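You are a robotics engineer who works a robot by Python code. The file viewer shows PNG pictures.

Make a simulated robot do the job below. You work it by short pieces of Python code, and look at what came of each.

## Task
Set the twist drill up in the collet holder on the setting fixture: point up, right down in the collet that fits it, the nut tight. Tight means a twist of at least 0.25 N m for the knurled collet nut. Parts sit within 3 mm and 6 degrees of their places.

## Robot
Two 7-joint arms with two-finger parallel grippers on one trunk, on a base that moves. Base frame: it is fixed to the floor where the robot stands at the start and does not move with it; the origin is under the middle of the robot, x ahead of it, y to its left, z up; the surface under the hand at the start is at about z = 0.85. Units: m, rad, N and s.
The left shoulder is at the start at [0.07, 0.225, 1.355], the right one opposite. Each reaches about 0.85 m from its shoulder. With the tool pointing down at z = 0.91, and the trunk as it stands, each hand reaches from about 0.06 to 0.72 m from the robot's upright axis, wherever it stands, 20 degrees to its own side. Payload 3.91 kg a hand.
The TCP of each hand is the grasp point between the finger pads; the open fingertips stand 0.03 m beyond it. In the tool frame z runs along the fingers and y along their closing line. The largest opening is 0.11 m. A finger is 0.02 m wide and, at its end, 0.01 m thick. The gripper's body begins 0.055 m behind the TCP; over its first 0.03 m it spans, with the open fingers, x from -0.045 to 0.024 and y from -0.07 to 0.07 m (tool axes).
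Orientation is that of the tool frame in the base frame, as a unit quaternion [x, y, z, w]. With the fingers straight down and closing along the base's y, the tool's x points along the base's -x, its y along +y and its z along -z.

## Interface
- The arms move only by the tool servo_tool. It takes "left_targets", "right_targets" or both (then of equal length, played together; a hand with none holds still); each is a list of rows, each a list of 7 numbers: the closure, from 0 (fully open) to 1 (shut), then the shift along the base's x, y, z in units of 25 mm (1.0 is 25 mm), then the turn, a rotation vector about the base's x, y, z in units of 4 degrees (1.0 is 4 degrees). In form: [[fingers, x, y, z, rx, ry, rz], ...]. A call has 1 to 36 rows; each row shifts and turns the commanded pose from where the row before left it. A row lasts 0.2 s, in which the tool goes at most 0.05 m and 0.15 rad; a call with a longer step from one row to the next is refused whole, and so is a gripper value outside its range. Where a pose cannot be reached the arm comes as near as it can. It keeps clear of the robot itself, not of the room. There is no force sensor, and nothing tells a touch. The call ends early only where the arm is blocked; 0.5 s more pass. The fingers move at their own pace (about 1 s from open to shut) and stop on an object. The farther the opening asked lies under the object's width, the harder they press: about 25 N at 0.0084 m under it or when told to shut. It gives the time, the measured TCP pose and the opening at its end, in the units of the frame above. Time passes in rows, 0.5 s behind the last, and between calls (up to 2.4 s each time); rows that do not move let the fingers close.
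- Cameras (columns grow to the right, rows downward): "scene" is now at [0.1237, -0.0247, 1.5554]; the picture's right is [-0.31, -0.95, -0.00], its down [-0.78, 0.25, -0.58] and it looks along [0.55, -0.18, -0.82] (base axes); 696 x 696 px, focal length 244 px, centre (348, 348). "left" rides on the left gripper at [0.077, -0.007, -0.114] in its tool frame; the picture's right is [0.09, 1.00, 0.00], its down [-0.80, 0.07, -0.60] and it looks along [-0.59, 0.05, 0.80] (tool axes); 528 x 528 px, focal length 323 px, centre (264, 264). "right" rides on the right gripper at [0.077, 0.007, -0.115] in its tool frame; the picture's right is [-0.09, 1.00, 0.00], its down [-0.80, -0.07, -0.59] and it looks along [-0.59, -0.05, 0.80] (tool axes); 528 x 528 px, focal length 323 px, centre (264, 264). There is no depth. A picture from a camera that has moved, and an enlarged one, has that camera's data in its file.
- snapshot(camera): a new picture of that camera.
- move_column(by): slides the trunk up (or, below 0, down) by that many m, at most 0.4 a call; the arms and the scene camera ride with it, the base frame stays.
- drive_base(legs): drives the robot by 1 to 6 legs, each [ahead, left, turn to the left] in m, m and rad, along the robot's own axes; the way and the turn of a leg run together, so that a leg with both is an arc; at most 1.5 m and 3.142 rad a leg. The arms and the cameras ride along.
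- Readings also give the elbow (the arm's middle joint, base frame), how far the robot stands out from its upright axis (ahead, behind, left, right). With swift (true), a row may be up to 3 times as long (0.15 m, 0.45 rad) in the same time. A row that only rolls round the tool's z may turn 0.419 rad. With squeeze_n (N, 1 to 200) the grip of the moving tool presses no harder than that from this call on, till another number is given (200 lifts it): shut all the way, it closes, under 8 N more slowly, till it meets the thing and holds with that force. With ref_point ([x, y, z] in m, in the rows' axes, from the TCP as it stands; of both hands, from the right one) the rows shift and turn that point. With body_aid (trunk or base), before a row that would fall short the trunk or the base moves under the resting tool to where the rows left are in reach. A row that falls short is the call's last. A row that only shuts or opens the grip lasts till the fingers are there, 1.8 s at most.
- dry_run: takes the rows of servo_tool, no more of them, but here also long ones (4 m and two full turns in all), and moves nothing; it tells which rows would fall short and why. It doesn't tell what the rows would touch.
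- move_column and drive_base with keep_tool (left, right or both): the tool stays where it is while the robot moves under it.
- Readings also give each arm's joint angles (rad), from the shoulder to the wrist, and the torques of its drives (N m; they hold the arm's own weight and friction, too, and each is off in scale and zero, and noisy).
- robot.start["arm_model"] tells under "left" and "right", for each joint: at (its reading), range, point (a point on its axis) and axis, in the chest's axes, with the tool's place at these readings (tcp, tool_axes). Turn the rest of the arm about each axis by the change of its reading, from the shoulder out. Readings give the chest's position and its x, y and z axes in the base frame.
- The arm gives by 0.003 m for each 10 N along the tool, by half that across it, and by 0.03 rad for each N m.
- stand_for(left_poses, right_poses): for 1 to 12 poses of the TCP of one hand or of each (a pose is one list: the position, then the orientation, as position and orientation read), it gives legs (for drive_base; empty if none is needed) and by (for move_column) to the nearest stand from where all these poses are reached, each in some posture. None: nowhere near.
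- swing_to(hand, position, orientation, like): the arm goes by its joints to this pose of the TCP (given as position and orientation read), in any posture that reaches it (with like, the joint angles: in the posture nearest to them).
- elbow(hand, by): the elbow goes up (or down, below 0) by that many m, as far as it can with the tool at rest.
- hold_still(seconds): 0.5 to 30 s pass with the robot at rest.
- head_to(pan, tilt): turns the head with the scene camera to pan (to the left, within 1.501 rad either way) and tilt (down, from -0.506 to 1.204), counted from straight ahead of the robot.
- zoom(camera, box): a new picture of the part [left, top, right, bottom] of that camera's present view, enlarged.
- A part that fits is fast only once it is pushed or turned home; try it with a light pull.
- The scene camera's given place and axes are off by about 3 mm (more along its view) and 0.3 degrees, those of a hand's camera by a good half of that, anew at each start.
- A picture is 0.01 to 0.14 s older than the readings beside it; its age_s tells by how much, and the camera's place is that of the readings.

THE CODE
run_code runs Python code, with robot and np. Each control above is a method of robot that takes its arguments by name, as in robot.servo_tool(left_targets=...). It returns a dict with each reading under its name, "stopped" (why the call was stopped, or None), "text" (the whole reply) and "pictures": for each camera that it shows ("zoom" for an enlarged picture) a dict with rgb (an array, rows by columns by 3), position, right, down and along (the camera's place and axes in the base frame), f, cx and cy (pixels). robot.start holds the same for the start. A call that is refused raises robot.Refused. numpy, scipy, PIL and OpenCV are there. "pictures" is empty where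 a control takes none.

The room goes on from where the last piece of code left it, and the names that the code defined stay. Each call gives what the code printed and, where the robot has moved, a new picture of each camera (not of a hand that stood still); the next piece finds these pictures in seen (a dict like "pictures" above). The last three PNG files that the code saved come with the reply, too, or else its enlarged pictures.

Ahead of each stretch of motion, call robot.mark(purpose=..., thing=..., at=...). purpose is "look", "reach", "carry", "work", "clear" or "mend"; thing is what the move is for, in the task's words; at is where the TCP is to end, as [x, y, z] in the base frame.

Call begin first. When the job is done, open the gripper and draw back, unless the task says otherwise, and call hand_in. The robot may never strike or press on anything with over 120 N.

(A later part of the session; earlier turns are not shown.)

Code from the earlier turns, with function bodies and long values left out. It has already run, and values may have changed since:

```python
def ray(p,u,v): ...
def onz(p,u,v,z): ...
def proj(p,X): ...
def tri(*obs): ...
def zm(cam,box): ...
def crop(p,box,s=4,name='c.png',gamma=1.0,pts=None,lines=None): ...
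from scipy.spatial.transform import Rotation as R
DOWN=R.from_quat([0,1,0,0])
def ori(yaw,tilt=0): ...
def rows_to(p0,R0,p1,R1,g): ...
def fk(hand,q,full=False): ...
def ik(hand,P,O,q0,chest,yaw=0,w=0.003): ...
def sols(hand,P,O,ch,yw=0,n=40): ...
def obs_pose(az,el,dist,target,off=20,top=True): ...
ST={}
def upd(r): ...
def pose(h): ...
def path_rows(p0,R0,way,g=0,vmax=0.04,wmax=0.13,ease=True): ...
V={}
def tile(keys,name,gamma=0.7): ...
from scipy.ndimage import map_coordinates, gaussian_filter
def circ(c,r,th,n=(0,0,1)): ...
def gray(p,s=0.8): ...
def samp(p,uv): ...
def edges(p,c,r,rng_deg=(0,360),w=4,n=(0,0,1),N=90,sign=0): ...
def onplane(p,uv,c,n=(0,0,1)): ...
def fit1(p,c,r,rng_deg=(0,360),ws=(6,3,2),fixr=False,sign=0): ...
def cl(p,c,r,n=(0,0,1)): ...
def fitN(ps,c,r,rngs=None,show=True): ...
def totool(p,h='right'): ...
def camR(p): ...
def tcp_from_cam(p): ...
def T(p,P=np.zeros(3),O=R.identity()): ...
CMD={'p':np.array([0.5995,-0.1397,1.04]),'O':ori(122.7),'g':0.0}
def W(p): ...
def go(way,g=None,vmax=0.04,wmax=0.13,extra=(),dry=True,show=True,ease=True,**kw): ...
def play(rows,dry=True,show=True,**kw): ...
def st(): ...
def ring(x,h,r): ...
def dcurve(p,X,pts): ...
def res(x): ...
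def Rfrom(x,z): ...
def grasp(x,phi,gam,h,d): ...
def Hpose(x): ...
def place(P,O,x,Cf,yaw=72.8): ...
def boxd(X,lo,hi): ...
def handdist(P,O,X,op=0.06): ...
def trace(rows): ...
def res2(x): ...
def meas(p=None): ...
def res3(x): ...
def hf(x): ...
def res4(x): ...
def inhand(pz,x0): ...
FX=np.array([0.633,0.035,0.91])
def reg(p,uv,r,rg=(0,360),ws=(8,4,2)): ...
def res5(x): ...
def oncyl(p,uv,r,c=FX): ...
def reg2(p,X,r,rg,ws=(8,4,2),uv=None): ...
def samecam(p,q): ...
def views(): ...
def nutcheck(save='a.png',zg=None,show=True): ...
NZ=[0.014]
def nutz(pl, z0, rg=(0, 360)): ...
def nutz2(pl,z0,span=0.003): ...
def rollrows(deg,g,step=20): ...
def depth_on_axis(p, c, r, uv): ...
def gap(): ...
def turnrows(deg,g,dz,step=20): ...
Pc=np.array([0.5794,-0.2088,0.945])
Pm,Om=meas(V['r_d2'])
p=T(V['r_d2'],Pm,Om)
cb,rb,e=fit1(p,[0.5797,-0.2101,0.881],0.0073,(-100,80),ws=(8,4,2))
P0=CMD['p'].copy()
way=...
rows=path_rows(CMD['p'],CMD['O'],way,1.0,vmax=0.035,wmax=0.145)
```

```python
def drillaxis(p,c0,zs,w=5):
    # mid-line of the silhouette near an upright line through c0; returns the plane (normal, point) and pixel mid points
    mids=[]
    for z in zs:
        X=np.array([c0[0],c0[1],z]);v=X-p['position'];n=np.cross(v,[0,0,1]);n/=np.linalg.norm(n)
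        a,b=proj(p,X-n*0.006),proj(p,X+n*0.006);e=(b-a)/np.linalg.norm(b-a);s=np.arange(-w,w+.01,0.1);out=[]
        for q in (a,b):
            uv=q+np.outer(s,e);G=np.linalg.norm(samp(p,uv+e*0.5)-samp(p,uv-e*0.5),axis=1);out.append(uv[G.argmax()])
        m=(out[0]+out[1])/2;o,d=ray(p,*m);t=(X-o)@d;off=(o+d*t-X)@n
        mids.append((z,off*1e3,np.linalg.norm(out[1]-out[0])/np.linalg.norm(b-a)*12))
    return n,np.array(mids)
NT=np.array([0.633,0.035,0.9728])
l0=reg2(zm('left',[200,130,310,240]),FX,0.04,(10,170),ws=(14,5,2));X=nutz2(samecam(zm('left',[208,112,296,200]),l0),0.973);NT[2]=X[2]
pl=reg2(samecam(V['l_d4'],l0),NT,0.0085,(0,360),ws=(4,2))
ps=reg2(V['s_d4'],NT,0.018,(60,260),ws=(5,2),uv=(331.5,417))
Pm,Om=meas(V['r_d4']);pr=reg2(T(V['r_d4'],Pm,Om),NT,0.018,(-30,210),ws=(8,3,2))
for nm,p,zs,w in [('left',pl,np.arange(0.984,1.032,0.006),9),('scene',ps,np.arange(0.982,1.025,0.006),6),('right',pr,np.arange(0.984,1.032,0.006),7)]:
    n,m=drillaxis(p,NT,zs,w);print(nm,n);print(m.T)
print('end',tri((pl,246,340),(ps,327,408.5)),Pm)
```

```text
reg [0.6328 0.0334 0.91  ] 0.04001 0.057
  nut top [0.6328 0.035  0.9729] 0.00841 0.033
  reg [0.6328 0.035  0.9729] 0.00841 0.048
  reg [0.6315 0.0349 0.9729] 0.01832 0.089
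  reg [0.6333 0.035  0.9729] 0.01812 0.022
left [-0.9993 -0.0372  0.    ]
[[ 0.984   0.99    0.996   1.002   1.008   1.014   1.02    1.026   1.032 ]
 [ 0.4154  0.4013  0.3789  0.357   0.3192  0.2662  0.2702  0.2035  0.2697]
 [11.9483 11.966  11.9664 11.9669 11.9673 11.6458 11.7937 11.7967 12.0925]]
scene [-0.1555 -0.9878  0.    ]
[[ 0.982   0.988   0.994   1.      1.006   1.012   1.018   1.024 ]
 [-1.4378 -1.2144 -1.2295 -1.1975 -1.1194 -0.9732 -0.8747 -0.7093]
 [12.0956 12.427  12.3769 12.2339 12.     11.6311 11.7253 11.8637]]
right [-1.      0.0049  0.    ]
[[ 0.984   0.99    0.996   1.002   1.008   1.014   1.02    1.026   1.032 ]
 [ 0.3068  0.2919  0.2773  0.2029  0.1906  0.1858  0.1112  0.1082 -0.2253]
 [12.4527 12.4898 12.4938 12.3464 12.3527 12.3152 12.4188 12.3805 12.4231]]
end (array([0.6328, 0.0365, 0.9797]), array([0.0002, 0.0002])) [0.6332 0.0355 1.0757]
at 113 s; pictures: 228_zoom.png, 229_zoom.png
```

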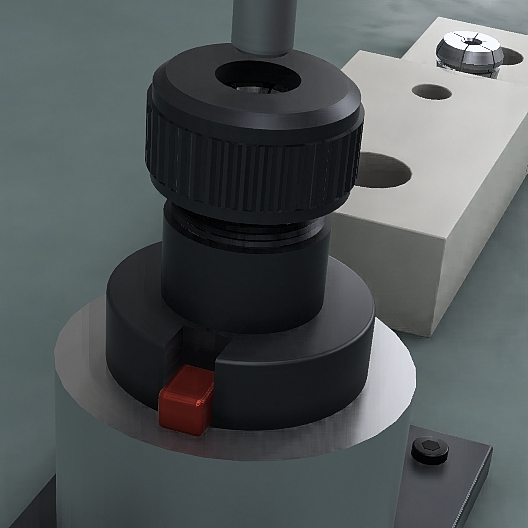

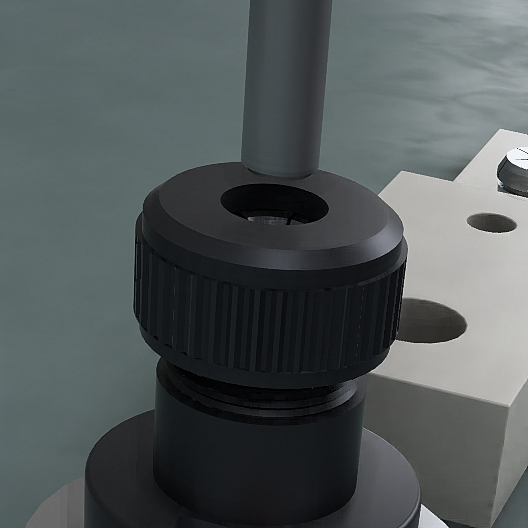

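```python
endc=CMD['p']-[0,0,0.097];D=R.from_rotvec([-0.013,-0.0035,0])
Pn=endc+[0.0004,-0.0015,0]+D.apply([0,0,0.097]);On=D*CMD['O']
r=go([(Pn-[0,0,0.003],On),(Pn-[0,0,0.008],On)],vmax=0.004)
def drillcheck(z0):
    V['r_d5']=zm('right',[200,110,330,240]);V['l_d5']=zm('left',[208,75,308,175]);V['s_d5']=zm('scene',[270,280,386,396])
    l0=reg2(zm('left',[200,130,310,240]),FX,0.04,(10,170),ws=(14,5,2))
    pl=reg2(samecam(V['l_d5'],l0),NT,0.018,(10,170),ws=(4,2))
    ps=reg2(V['s_d5'],NT,0.018,(60,260),ws=(5,2),uv=(331.5,417))
    for nm,p,zs,w in [('left',pl,np.arange(z0,z0+0.04,0.006),9),('scene',ps,np.arange(z0,z0+0.036,0.006),5)]:
        n,m=drillaxis(p,NT,zs,w);print(nm,n);print(m.T)
    crop(V['l_d5'],(100,180,400,480),2.4,'b.png',0.55);crop(V['s_d5'],(260,330,400,470),5,'c.png',0.6)
drillcheck(0.979)
```

```text
t 114.5 cmd [0.6327 0.0355 1.068 ] err mm [ 0.1 -0.8 -1.1] deg [ 0.26  0.18 -0.22] open 0.0116
   q [1.883, 0.286, -2.115, 1.478, -1.148, 0.33, -2.042] tau [19.24, 1.32, 7.11, -3.91, 0.25, -0.08, -0.11] chest z 1.3556
  reg [0.6328 0.0333 0.91  ] 0.03999 0.058
  reg [0.6328 0.0349 0.9729] 0.01796 0.054
  reg [0.6314 0.035  0.9729] 0.01813 0.082
left [-0.9993 -0.0372  0.    ]
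[[ 0.979   0.985   0.991   0.997   1.003   1.009   1.015 ]
 [-0.2074 -0.0242 -0.0241 -0.0407 -0.0651  0.0578 -0.144 ]
 [11.9128 11.9312 11.9321 11.933  11.9504 11.9348 11.6305]]
scene [-0.1565 -0.9877  0.    ]
[[ 0.979   0.985   0.991   0.997   1.003   1.009 ]
 [-0.3883 -0.4095 -0.2176 -0.2396 -0.4477 -0.2363]
 [12.0959 12.0476 12.4255 12.2817 11.7669 12.0926]]
at 115 s; pictures: scene, right, b.png, c.png
```

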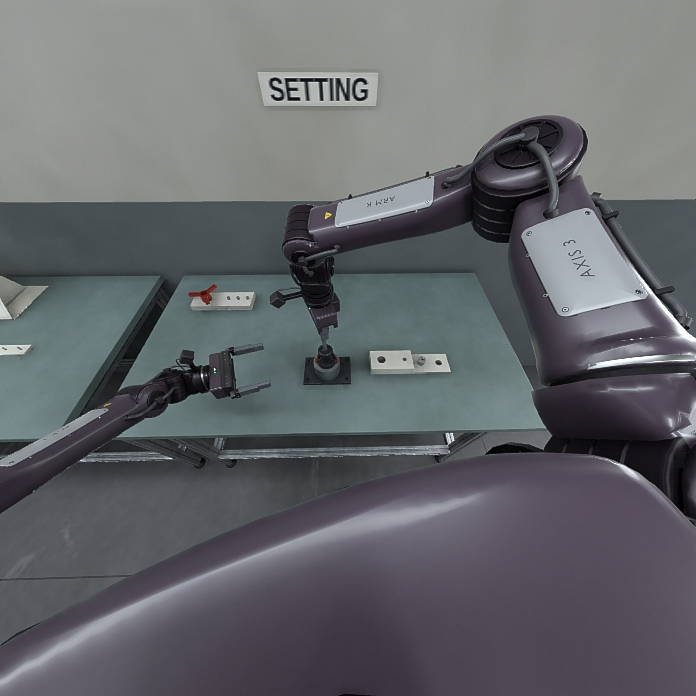

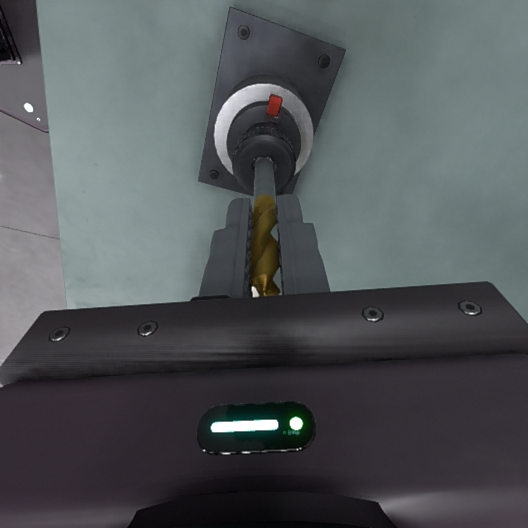

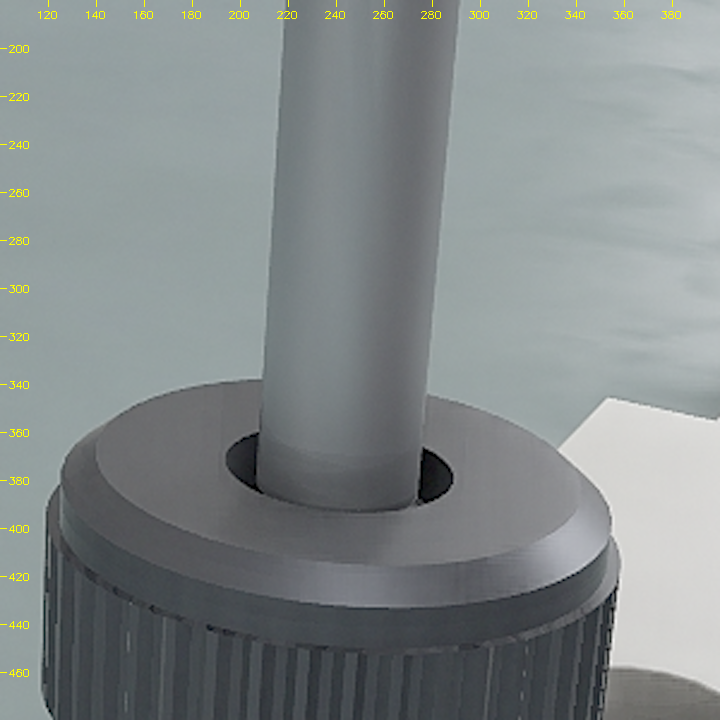

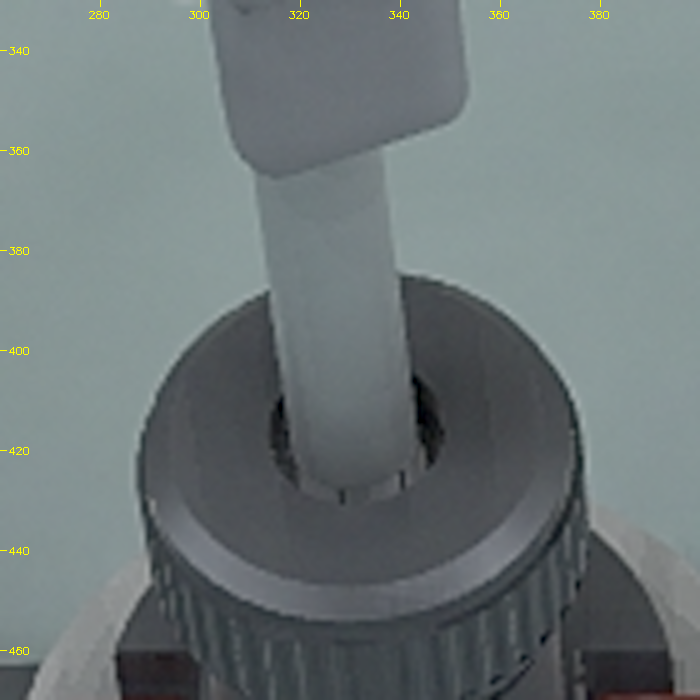

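```python
def goldz(pl,z0):
    # height of the gold/grey boundary on the near side of the shank
    v=pl['position']-NT;v[2]=0;v/=np.linalg.norm(v);n=np.cross(v,[0,0,1])
    zs=np.arange(z0-0.012,z0+0.012,0.0001);sc=0
    for k in (-0.4,0,0.4):
        b=NT+0.006*(v*np.cos(k)+n*np.sin(k));I=samp(pl,proj(pl,np.c_[np.full(len(zs),b[0]),np.full(len(zs),b[1]),zs]));sc=sc+I[:,0]-I[:,2]
    g=np.gradient(gaussian_filter(sc,2));return zs[g.argmax()]
def depthcheck(z0):
    l0=reg2(zm('left',[200,130,310,240]),FX,0.04,(10,170),ws=(14,5,2))
    pl=samecam(zm('left',[208,65,308,165]),l0);V['l_d6']=pl;z=goldz(pl,z0);print('  gold boundary z',round(z,4));crop(pl,(60,0,460,528),1.6,'a.png',0.6);return z
g0=depthcheck(1.028)
P0=CMD['p'].copy()
r=go([(P0+[0,-0.0003,-0.002],CMD['O']),(P0+[0,-0.0003,-0.016],CMD['O'])],vmax=0.003)
g1=depthcheck(g0-0.012)
```

```text
reg [0.6328 0.0333 0.91  ] 0.04 0.061
  gold boundary z 1.0265
t 116.3 cmd [0.6327 0.0352 1.052 ] err mm [-0.1 -1.   0.5] deg [ 0.18  0.26 -0.22] open 0.0116
   q [1.852, 0.278, -2.128, 1.464, -1.127, 0.309, -2.042] tau [19.37, 0.74, 7.01, -3.94, 0.17, -0.03, -0.12] chest z 1.3556
  reg [0.6328 0.0335 0.91  ] 0.03999 0.069
  gold boundary z 1.0105
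at 116 s; pictures: scene, right, a.png
```

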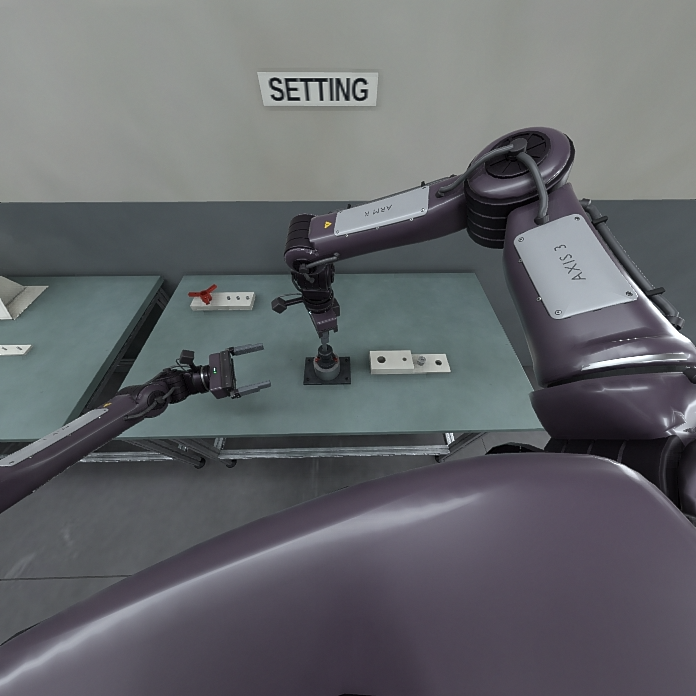

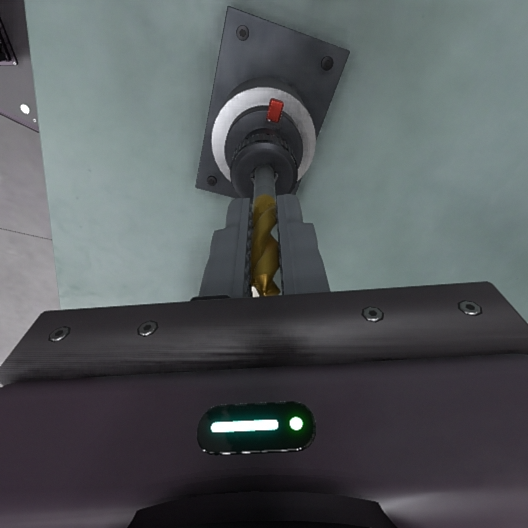

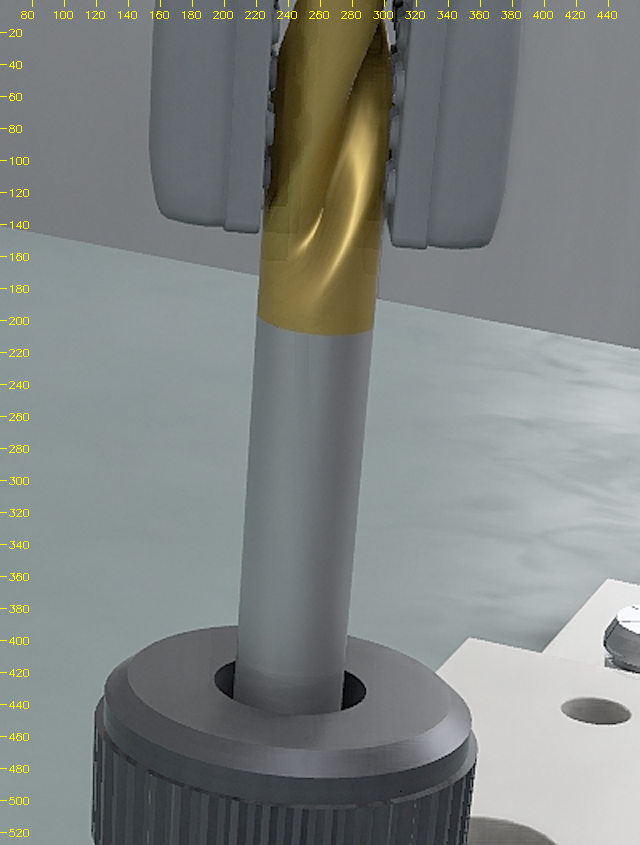

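```python
P0=CMD['p'].copy()
r=go([(P0+[0,0,-0.024],CMD['O'])],vmax=0.004)
g2=depthcheck(g1-0.021)
```

```text
t 118.2 cmd [0.6327 0.0352 1.028 ] err mm [ 1.1  0.1 -0.1] deg [ 0.26  0.18 -0.22] open 0.0116
   q [1.806, 0.269, -2.145, 1.442, -1.094, 0.278, -2.047] tau [19.34, 1.78, 6.96, -3.13, 0.13, -0.11, -0.18] chest z 1.3556
  reg [0.6328 0.0333 0.91  ] 0.04002 0.067
  gold boundary z 0.9871
at 118 s; pictures: scene, right, a.png
```

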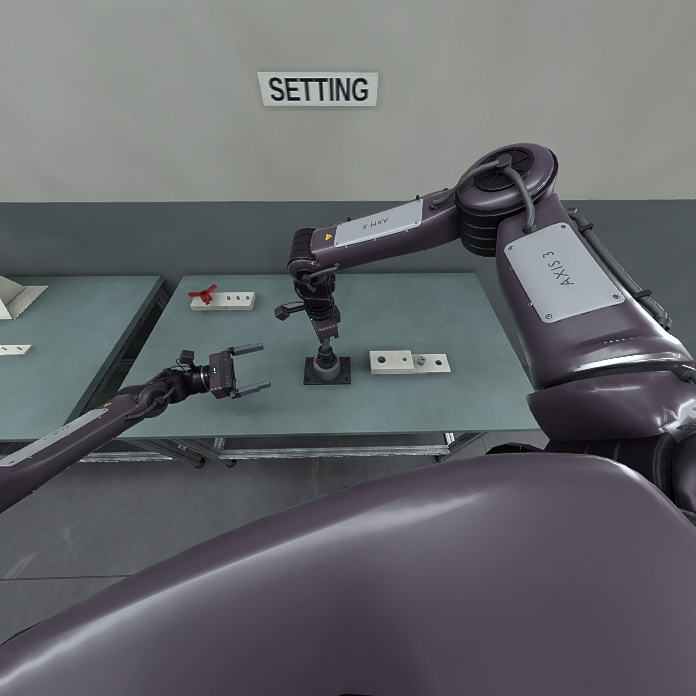

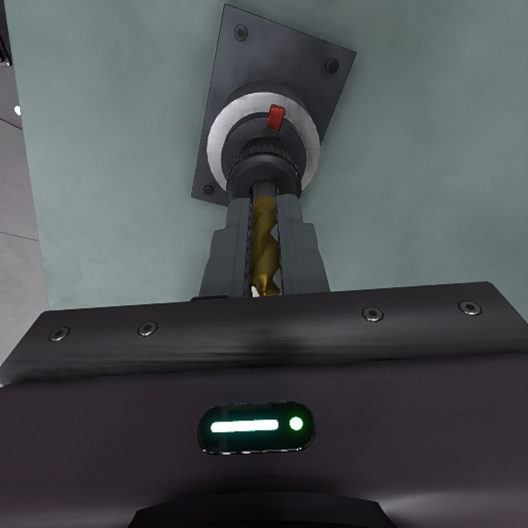

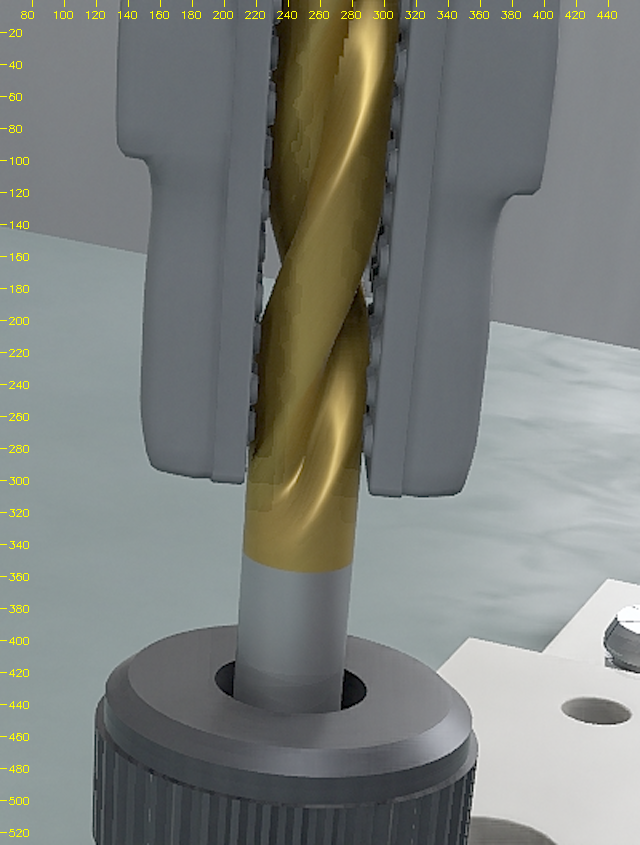

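```python
P0=CMD['p'].copy()
r=go([(P0+[0,0,-0.007],CMD['O'])],vmax=0.002,ease=False)
g3=depthcheck(g2-0.004)
```

```text
t 119.2 cmd [0.6327 0.0352 1.021 ] err mm [ 0.3 -1.8  1.6] deg [ 0.26  0.18 -0.22] open 0.0116
   q [1.794, 0.264, -2.149, 1.431, -1.087, 0.274, -2.049] tau [17.45, 0.57, 6.11, -3.24, 0.42, -0.02, -0.16] chest z 1.3557
  reg [0.6328 0.0333 0.91  ] 0.04 0.07
  gold boundary z 0.9822
at 119 s; pictures: scene, right, a.png
```

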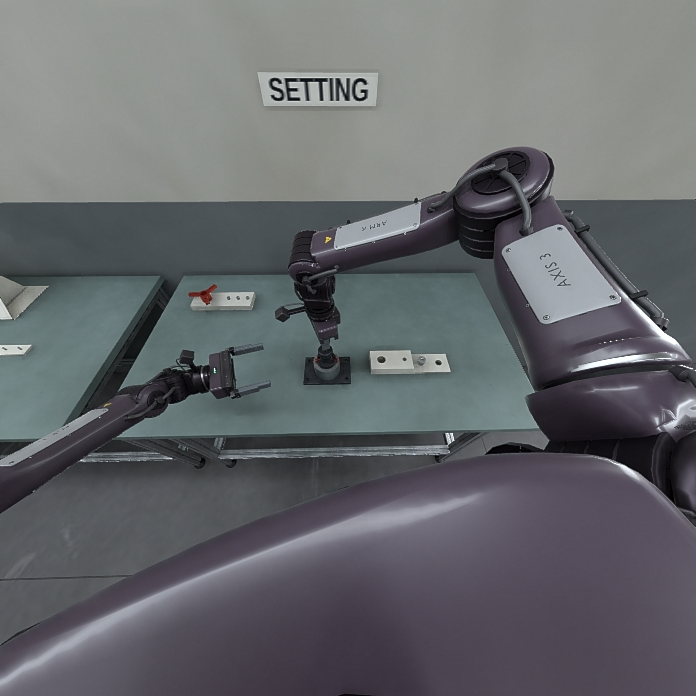

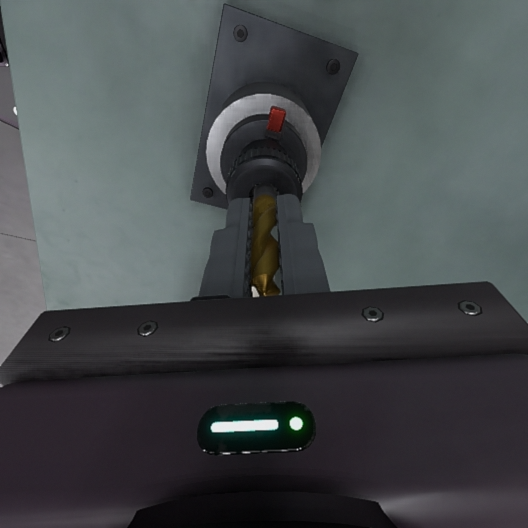

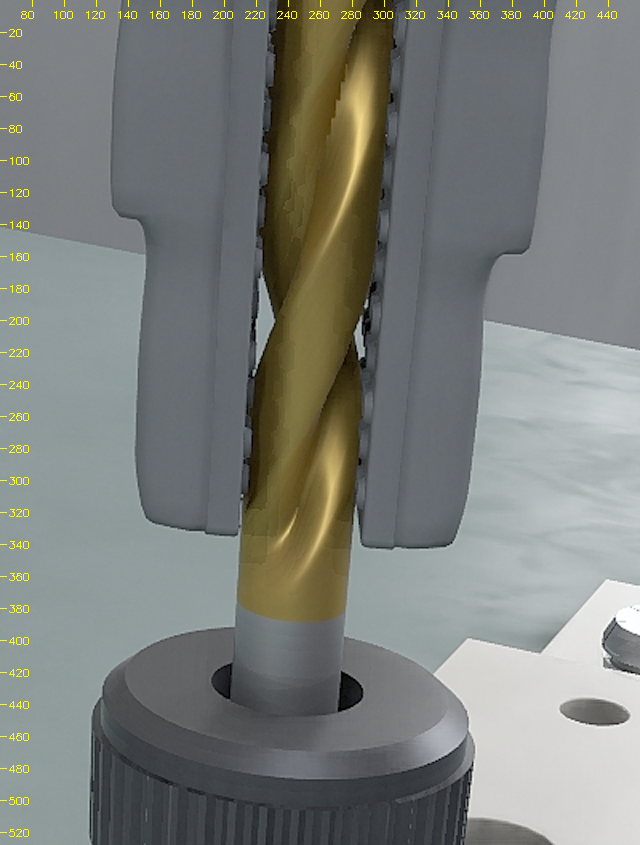

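```python
robot.mark(purpose='reach',thing='collet nut',at=[0.633,0.035,0.999])
play([[0.5,0,0,0,0,0,0]],show=False) if False else None
rows=[[0.5,0,0,0,0,0,0]]+path_rows(CMD['p'],CMD['O'],[([0.6327,0.0357,1.006],ori(275))],0.5,vmax=0.006)
r=play(rows)
l0=reg2(zm('left',[200,130,310,240]),FX,0.04,(10,170),ws=(14,5,2))
pt=samecam(zm('left',[215,0,315,100]),l0);pb=samecam(zm('left',[205,95,305,195]),l0)
crop(pt,(0,0,528,528),1.7,'a.png',0.6);crop(pb,(0,0,528,528),1.7,'b.png',0.6)
print(goldz(pb,0.982))
```

```text
t 121.2 cmd [0.6327 0.0357 1.006 ] err mm [1.1 0.3 1.5] deg [-0.24 -0.09 -0.46] open 0.0557
   q [1.761, 0.255, -2.159, 1.414, -1.065, 0.258, -2.053] tau [18.88, 0.92, 6.59, -3.52, 0.28, -0.01, -0.17] chest z 1.3556
  reg [0.6328 0.0334 0.91  ] 0.04002 0.059
0.9822999999999986
at 121 s; pictures: scene, right, a.png, b.png
```

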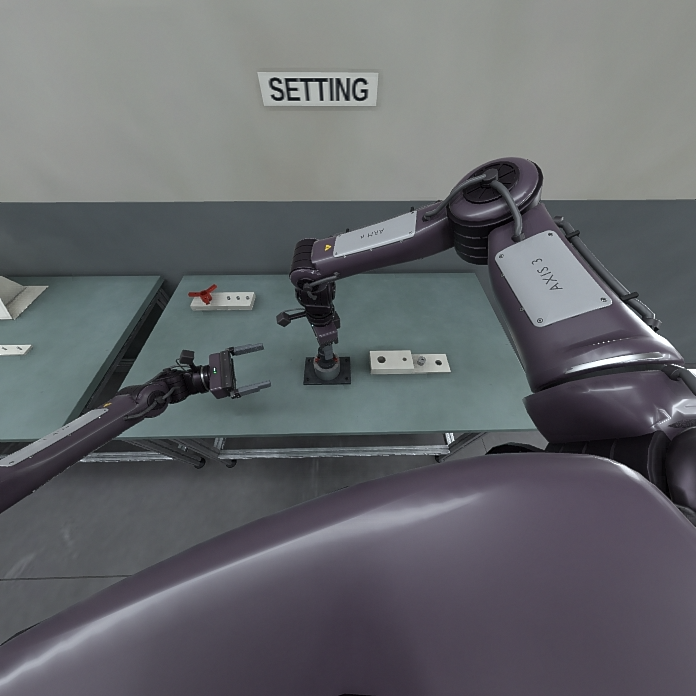

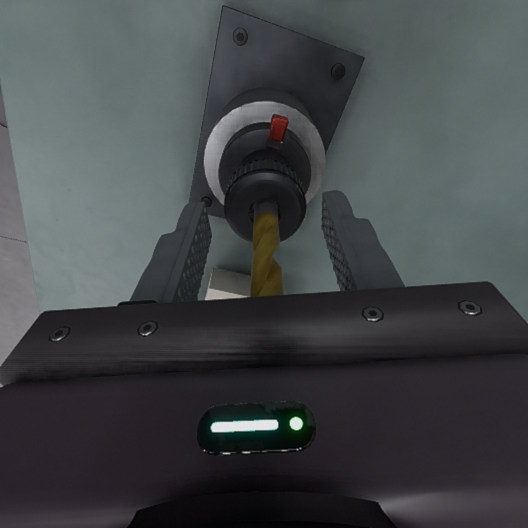

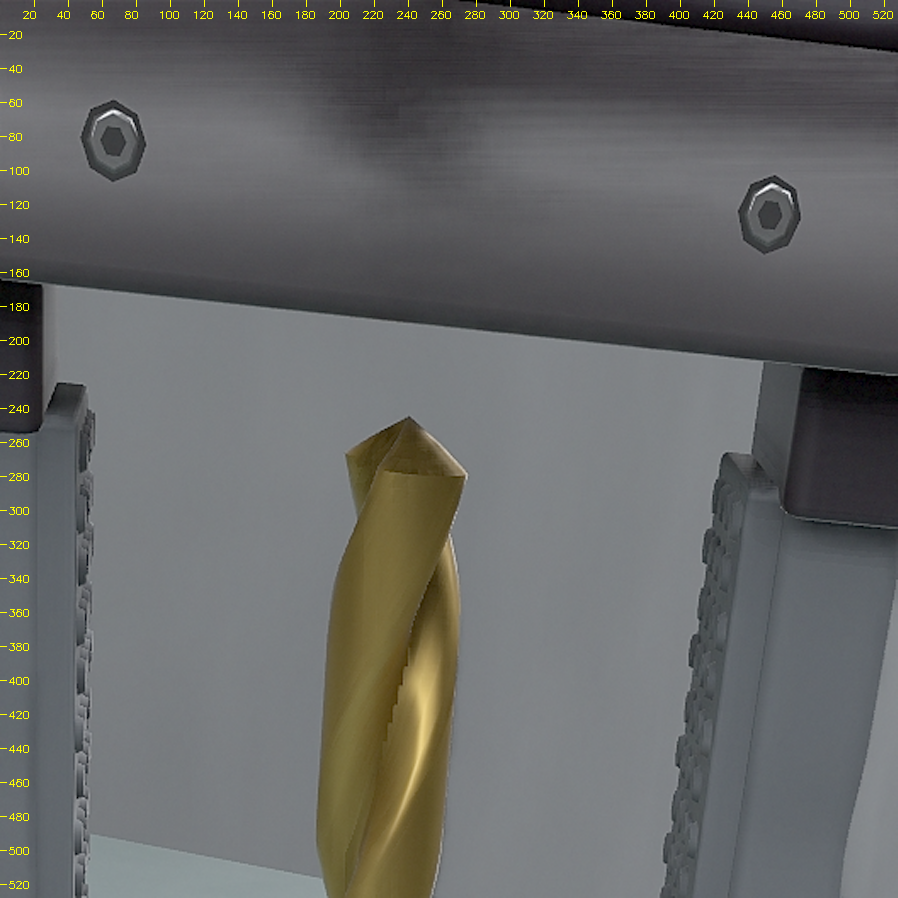

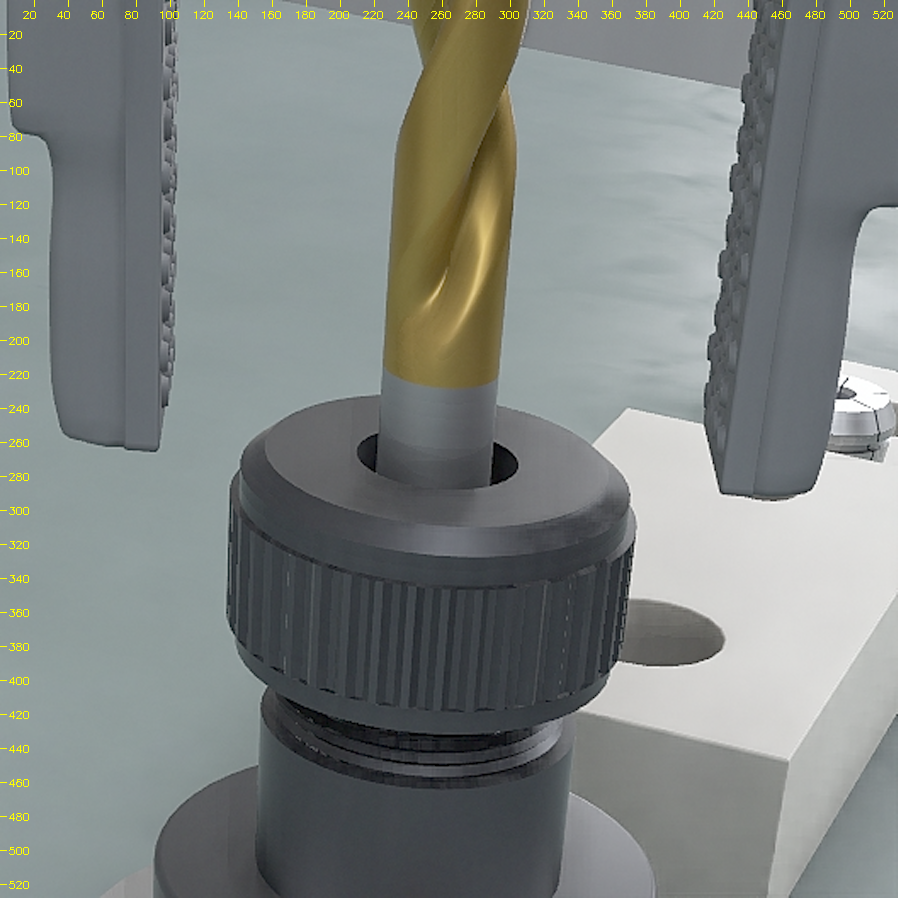

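```python
def ony(p,uv,y):
    o,d=ray(p,*uv);return o+d*(y-o[1])/d[1]
print('tip',ony(pt,(241,245),0.035),'rail',ony(pt,(244,189.5),0.059),ony(pt,(244,189.5),0.047))
print('fingertips',ony(pb,(93,265),0.042),ony(pb,(425,290),0.047),'knurl top',ony(pb,(260,344),0.056),'nut top',ony(pb,(260,309),0.053),'chamfer',ony(pb,(260,327),0.0555))
```

```text
tip [0.6329 0.035  1.051 ] rail [0.6321 0.059  1.06  ] [0.6326 0.047  1.0589]
fingertips [0.661  0.042  0.9733] [0.6036 0.047  0.9769] knurl top [0.6307 0.056  0.9682] nut top [0.6312 0.053  0.9731] chamfer [0.6309 0.0555 0.971 ]
at 121 s; pictures: none, as the robot has not moved
```

```python
r=go([(CMD['p']+[0,-0.0003,-0.007],CMD['O'])],g=0.5,vmax=0.004,ease=False,extra=[1.0])
def tcheck(tag):
    l0=reg2(zm('left',[200,130,310,240]),FX,0.04,(10,170),ws=(14,5,2))
    pt=samecam(zm('left',[215,0,315,100]),l0);pb=samecam(zm('left',[205,95,305,195]),l0)
    V['t_top'+tag]=pt;V['t_nut'+tag]=pb;V['t_r'+tag]=zm('right',[205,150,325,270])
    tile(['t_top'+tag,'t_nut'+tag,'t_r'+tag],'a.png',0.55)
    return pt,pb
pt,pb=tcheck('0')
```

```text
t 123.2 cmd [0.6327 0.0354 0.999 ] err mm [-0.3 -0.7  0.1] deg [-0.25  0.07 -0.38] open 0.0406
   q [1.747, 0.253, -2.164, 1.401, -1.054, 0.253, -2.058] tau [19.46, 0.38, 7.16, -3.31, 0.41, 0.01, -0.11] chest z 1.3556
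  reg [0.6328 0.0335 0.91  ] 0.04 0.063
at 123 s; pictures: scene, right, a.png
```

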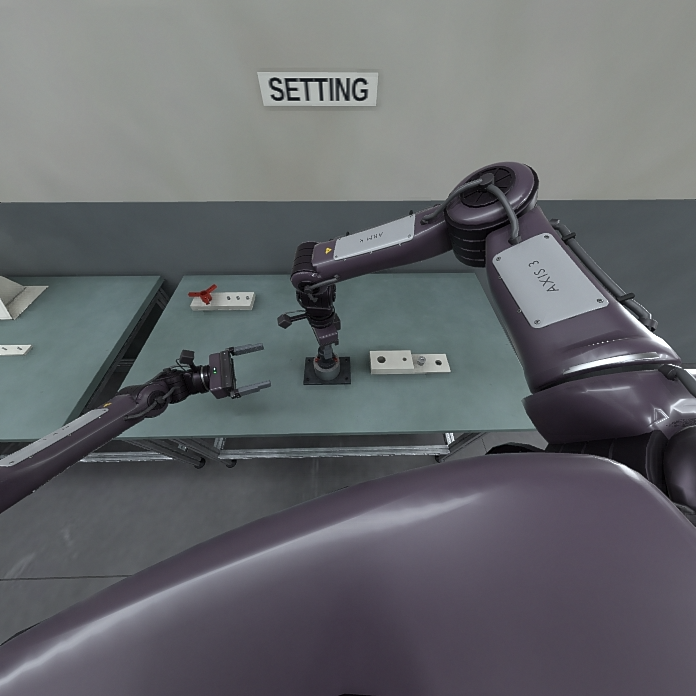

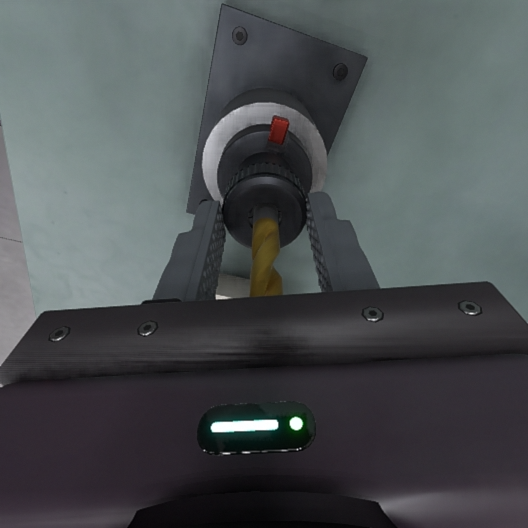

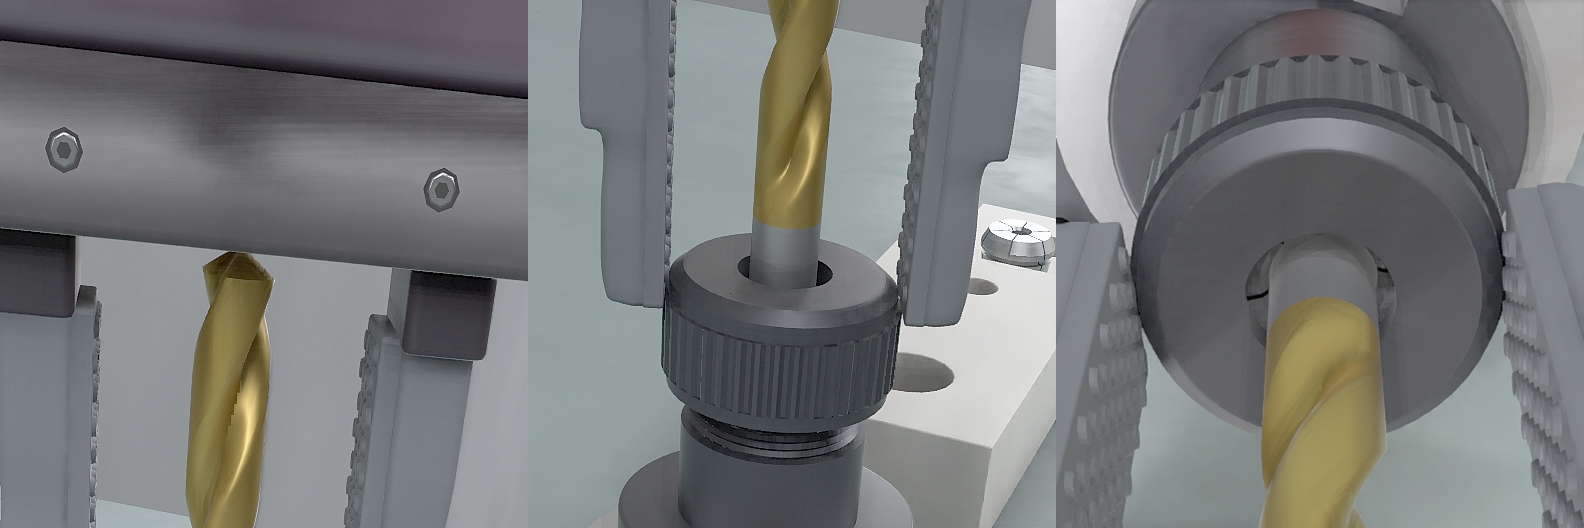

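```python
def knurl(pz):
    # phase of the knurl in the tool frame, and the nut's place in it
    p=T(pz);c,_,e=fit1(p,[0,0,NZ[0]],0.018,(-80,80),ws=(8,4,2),fixr=True);NZ[0]=c[2]
    th=np.radians(np.arange(-35,35,0.2));I=0
    for h in np.arange(0.008,0.016,0.001): I=I+samp(p,proj(p,circ(c+[0,0,h],0.0212,th))).sum(1)
    I=I-gaussian_filter(I,30)
    best=max(range(24,61),key=lambda N:abs(np.sum(I*np.exp(-1j*N*th)*np.hanning(len(th)))))
    return c,best,I,th
NZ=[0.0245]
c,N,I0,th=knurl(V['t_r0']);print(c,N)
def phase(I,N): return -np.degrees(np.angle(np.sum(I*np.exp(-1j*N*th)*np.hanning(len(th)))))/N
print('phase',phase(I0,N));NK=N
robot.mark(purpose='work',thing='collet nut',at=[0.633,0.035,0.999])
r=play(rollrows(-130,1.0,16))
pt,pb=tcheck('1');c,N,I1,th=knurl(V['t_r1']);print(c,N,'phase',phase(I1,NK))
```

```text
[0.0004 0.0001 0.025 ] 37
phase 3.2361023179687964
t 125.6 cmd [0.6327 0.0354 0.999 ] err mm [-0.5 -0.4 -0.3] deg [-0.14 -0.07 -0.17] open 0.0406
   q [1.587, 0.323, -1.897, 1.353, -1.258, 0.077, 0.082] tau [19.8, 0.14, 7.87, -2.21, 0.32, -0.07, -0.1] chest z 1.3534
  reg [0.6328 0.0334 0.91  ] 0.04 0.069
[0.001  0.0002 0.0227] 38 phase 3.000286921694938
at 126 s; pictures: scene, right, a.png
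```

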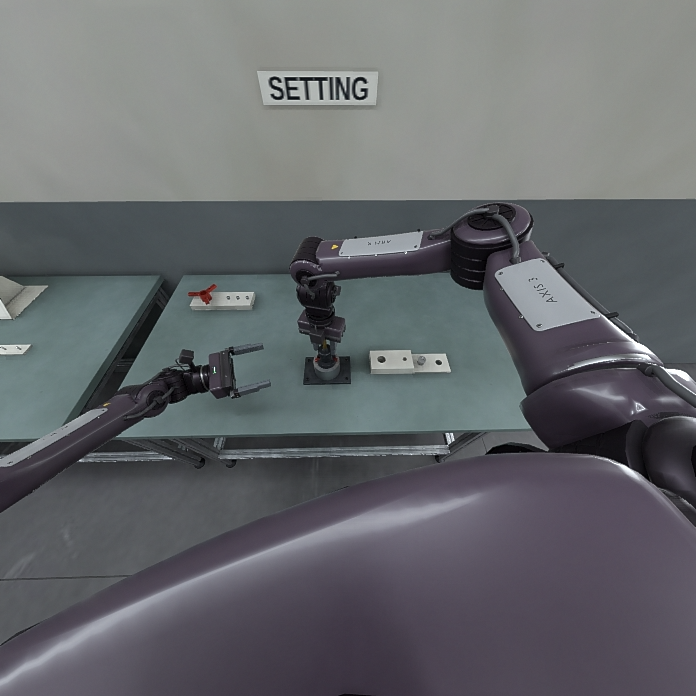

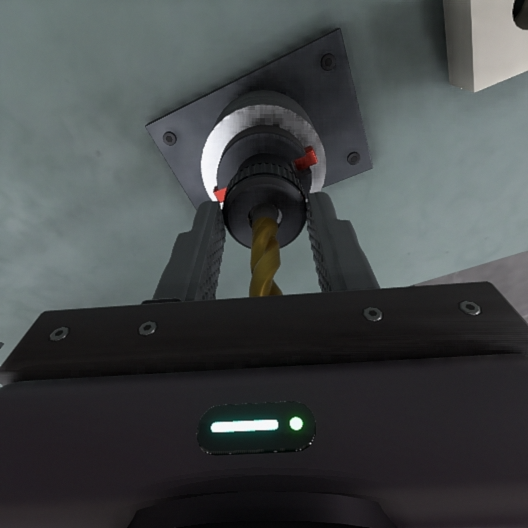

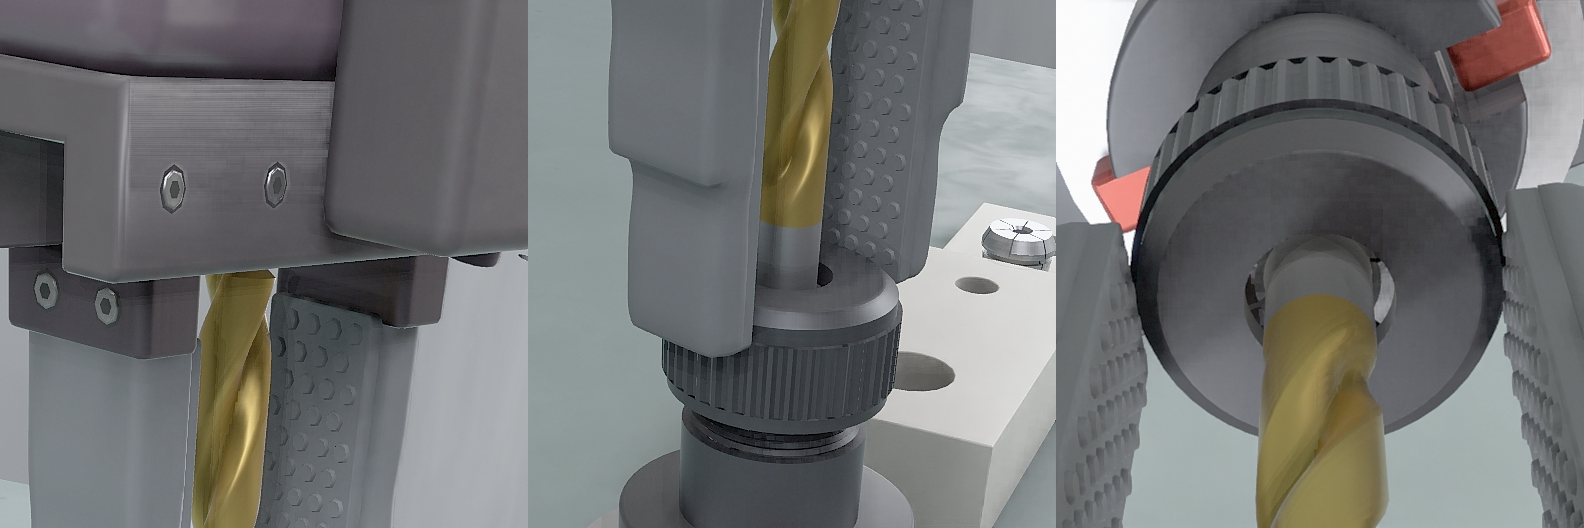

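```python
tot=130
for i in range(5):
    step=30 if i==0 else 20
    r=play([[1,0,0,0,0,0,-step/8]]*2);tot+=step
    pz=zm('right',[205,150,325,270]);c,N,I,th=knurl(pz);tau=ST['right_joint torques'][6]
    print('   total',tot,'tau7',tau,'phase',round(phase(I,NK),2),c)
    if abs(tau+0.11)>0.13 or abs(phase(I,NK)-3.0)>1.5: break
pt,pb=tcheck('2')
```

```text
t 126.8 cmd [0.6327 0.0354 0.999 ] err mm [0.6 0.7 5.1] deg [-0.1   0.06 -0.35] open 0.0116
   q [1.628, 0.312, -1.951, 1.36, -1.223, 0.126, 0.628] tau [14.4, 1.25, 4.85, -1.58, 0.39, -0.21, -0.05] chest z 1.3533
   total 160 tau7 -0.05 phase 2.36 [0.0033 0.0003 0.0143]
t 127.7 cmd [0.6327 0.0354 0.999 ] err mm [1.1 0.6 5.1] deg [0.   0.   0.11] open 0.0115
   q [1.618, 0.316, -1.934, 1.356, -1.236, 0.113, 0.963] tau [14.35, 1.21, 4.75, -1.77, 0.38, -0.23, -0.01] chest z 1.353
   total 180 tau7 -0.01 phase 2.76 [0.0018 0.0001 0.0107]
t 128.5 cmd [0.6327 0.0354 0.999 ] err mm [ 1.2 -0.8  4.3] deg [ 0.    0.   -0.11] open 0.0115
   q [1.599, 0.319, -1.908, 1.347, -1.253, 0.094, 1.304] tau [14.67, 1.05, 4.75, -1.43, 0.24, -0.12, -0.01] chest z 1.3538
   total 200 tau7 -0.01 phase 0.71 [ 0.0042  0.0003 -0.    ]
  reg [0.6324 0.0321 0.91  ] 0.03998 0.063
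at 129 s; pictures: scene, right, a.png
```

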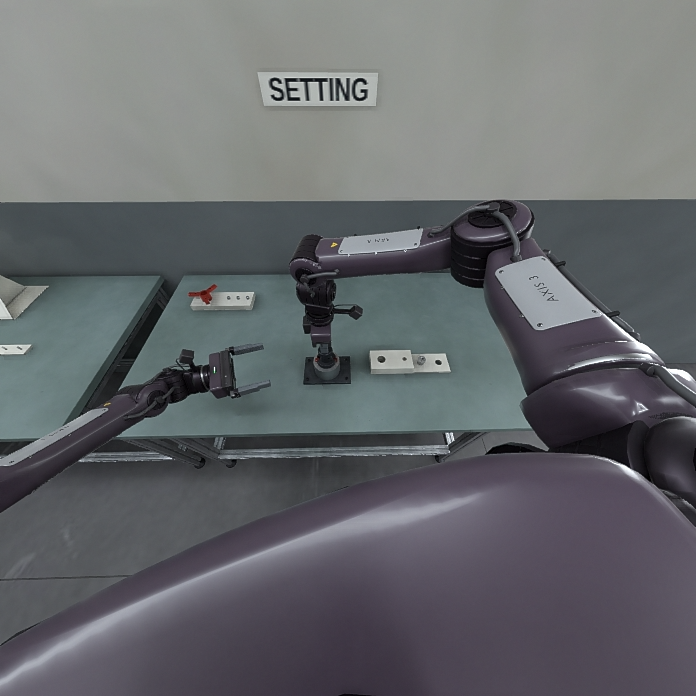

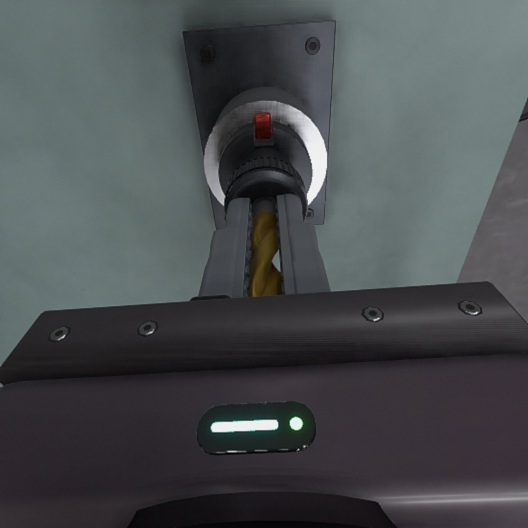

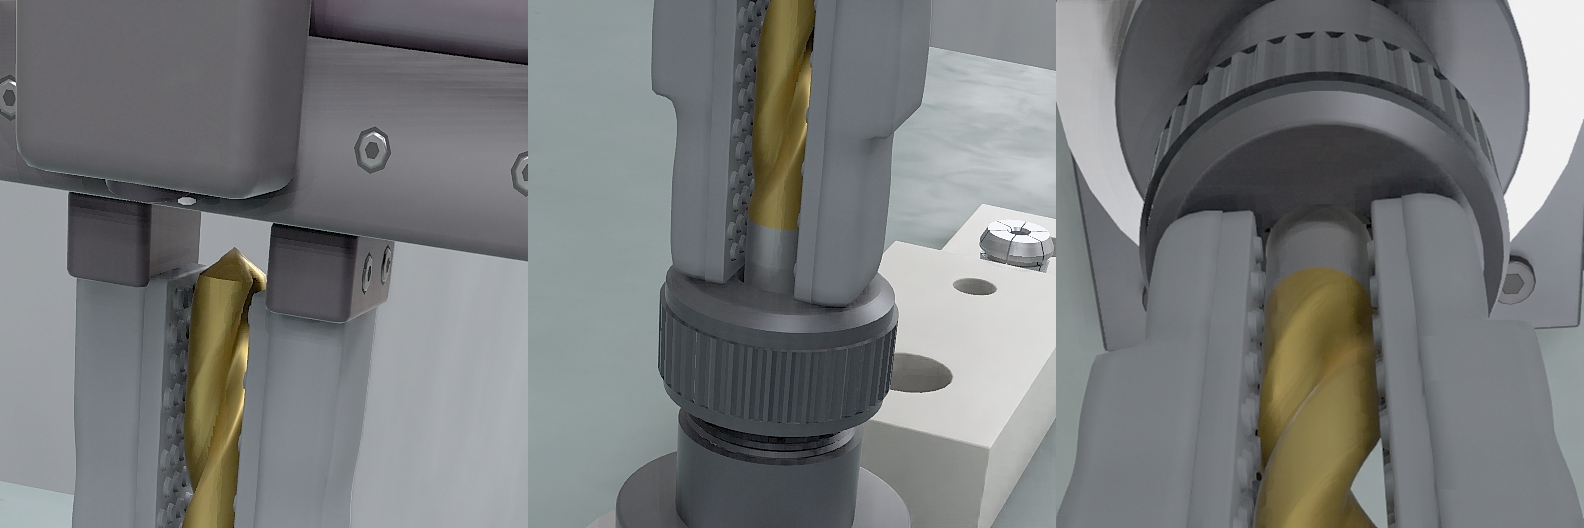

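```python
print('gold',goldz(pb,0.982),'nut top',ony(pb,(258,313),0.053))
NC=np.array([0.6327,0.0352,0.9625])   # nut's middle in the commanded frame
def lean(psi,tau,zc=0.013,dz=0):
    O=R.from_euler('z',psi-180,degrees=True)*DOWN*R.from_euler('y',tau,degrees=True)
    return NC+[0,0,dz]-O.apply([0,0,zc]),O
P,O=lean(0,35);print(O.apply([0,0,1]),O.apply([1,0,0]))
dp=np.array([[0.6327,0.0352,z] for z in np.linspace(0.975,1.052,30)])
def bodyclear(P,O):
    x=O.inv().apply(dp-P);return min(boxd(x,[-0.045,-0.07,-0.13],[0.025,0.07,-0.055]).min(),boxd(x,[0.05,-0.03,-0.16],[0.11,0.03,-0.095]).min())-0.006
ch=np.array(ST['chest position'])
for tau in (33,):
    q=np.array([1.6,0.3,-2.0,1.4,-1.0,0.0,-1.5])
    for psi in (130,110,90,70,50,30,10,-10,-30,-45):
        P,O=lean(psi,tau);q,e,el=ik('right',P,O,q,ch,0,0.001);print(tau,psi,q.round(2),round(e,4),el.round(2),round(bodyclear(P,O),4))
```

```text
gold 0.9819999999999987 nut top [0.631  0.053  0.9725]
[ 0.5736  0.     -0.8192] [0.8192 0.     0.5736]
33 130 [ 1.67  0.24 -2.48  1.09 -0.49  1.   -2.64] 0.0 [ 0.47 -0.16  1.37] 0.0101
33 110 [ 1.66  0.43 -2.33  1.28 -0.49  0.73 -2.38] 0.0 [ 0.45 -0.21  1.37] 0.0101
33 90 [ 1.64  0.59 -2.23  1.47 -0.46  0.45 -2.1 ] 0.0 [ 0.43 -0.26  1.36] 0.0101
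33 70 [ 1.6   0.69 -2.17  1.63 -0.44  0.16 -1.82] 0.0 [ 0.41 -0.28  1.35] 0.0101
33 50 [ 1.56  0.73 -2.12  1.75 -0.45 -0.14 -1.52] 0.0 [ 0.41 -0.29  1.34] 0.0101
33 30 [ 1.52  0.7  -2.05  1.81 -0.54 -0.43 -1.17] 0.0 [ 0.41 -0.28  1.33] 0.0101
33 10 [ 1.46  0.6  -1.95  1.8  -0.77 -0.65 -0.73] 0.0 [ 0.43 -0.26  1.32] 0.0101
33 -10 [ 1.39  0.45 -1.84  1.69 -1.12 -0.76 -0.22] 0.0 [ 0.44 -0.21  1.3 ] 0.0101
33 -30 [ 1.36  0.26 -1.79  1.5  -1.42 -0.75  0.25] 0.0 [ 0.46 -0.16  1.29] 0.0101
33 -45 [ 1.47  0.09 -1.95  1.36 -1.47 -0.52  0.57] 0.0 [ 0.47 -0.11  1.32] 0.0101
at 129 s; pictures: none, as the robot has not moved
```

```python
Pg,Og=lean(110,33)
robot.mark(purpose='mend',thing='collet nut',at=Pg.tolist())
rows=[[1,0,0,0.14,0,0,0],[0.45,0,0,0,0,0,0],[0.45,0,0,0.26,0,0,2]]+[[0.45,0,0,0,0,0,22.75/4]]*8
r=play(rows)
yawnow=np.degrees((CMD['O']*DOWN.inv()).as_rotvec()[2])%360;print(yawnow)
way=[lean(yawnow-180+(110-(yawnow-180))*f,33*f,dz=dz) for f,dz in [(0.3,0.032),(0.6,0.028),(0.85,0.02),(1,0.010),(1,0.0)]]
rows=path_rows(CMD['p'],CMD['O'],way,0.45,vmax=0.01,wmax=0.12)
cl_=[round(bodyclear(P,O)+0.006,4) for P,O in trace(rows)];print(len(rows),cl_)
# (for rows under the body the figure is the distance from the point itself)
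if min(cl_)>0.008:
    r=play(rows)
    pt,pb=tcheck('3');print('gold',goldz(pb,0.982))
```

```text
t 132.3 cmd [0.6327 0.0354 1.009 ] err mm [-0.7 -0.1  1.2] deg [-0.39  0.26 -0.19] open 0.0608
   q [1.826, 0.223, -2.251, 1.436, -0.984, 0.323, -1.827] tau [18.76, 1.3, 6.4, -4.07, 0.1, -0.04, -0.08] chest z 1.3537
265.0
9 [np.float64(0.0116), np.float64(0.0113), np.float64(0.0108), np.float64(0.0102), np.float64(0.0089), np.float64(0.0093), np.float64(0.0141), np.float64(0.0161), np.float64(0.0161)]
t 134.5 cmd [0.6351 0.0285 0.9734] err mm [-0.3 -0.  -0.7] deg [ 0.    0.24 -0.13] open 0.0608
   q [1.625, 0.473, -2.215, 1.293, -0.623, 0.686, -2.463] tau [19.47, 0.31, 6.95, -2.53, 0.9, 0.3, -0.09] chest z 1.3526
  reg [0.6328 0.0328 0.91  ] 0.03999 0.06
gold 0.9819999999999987
at 135 s; pictures: scene, right, a.png
```

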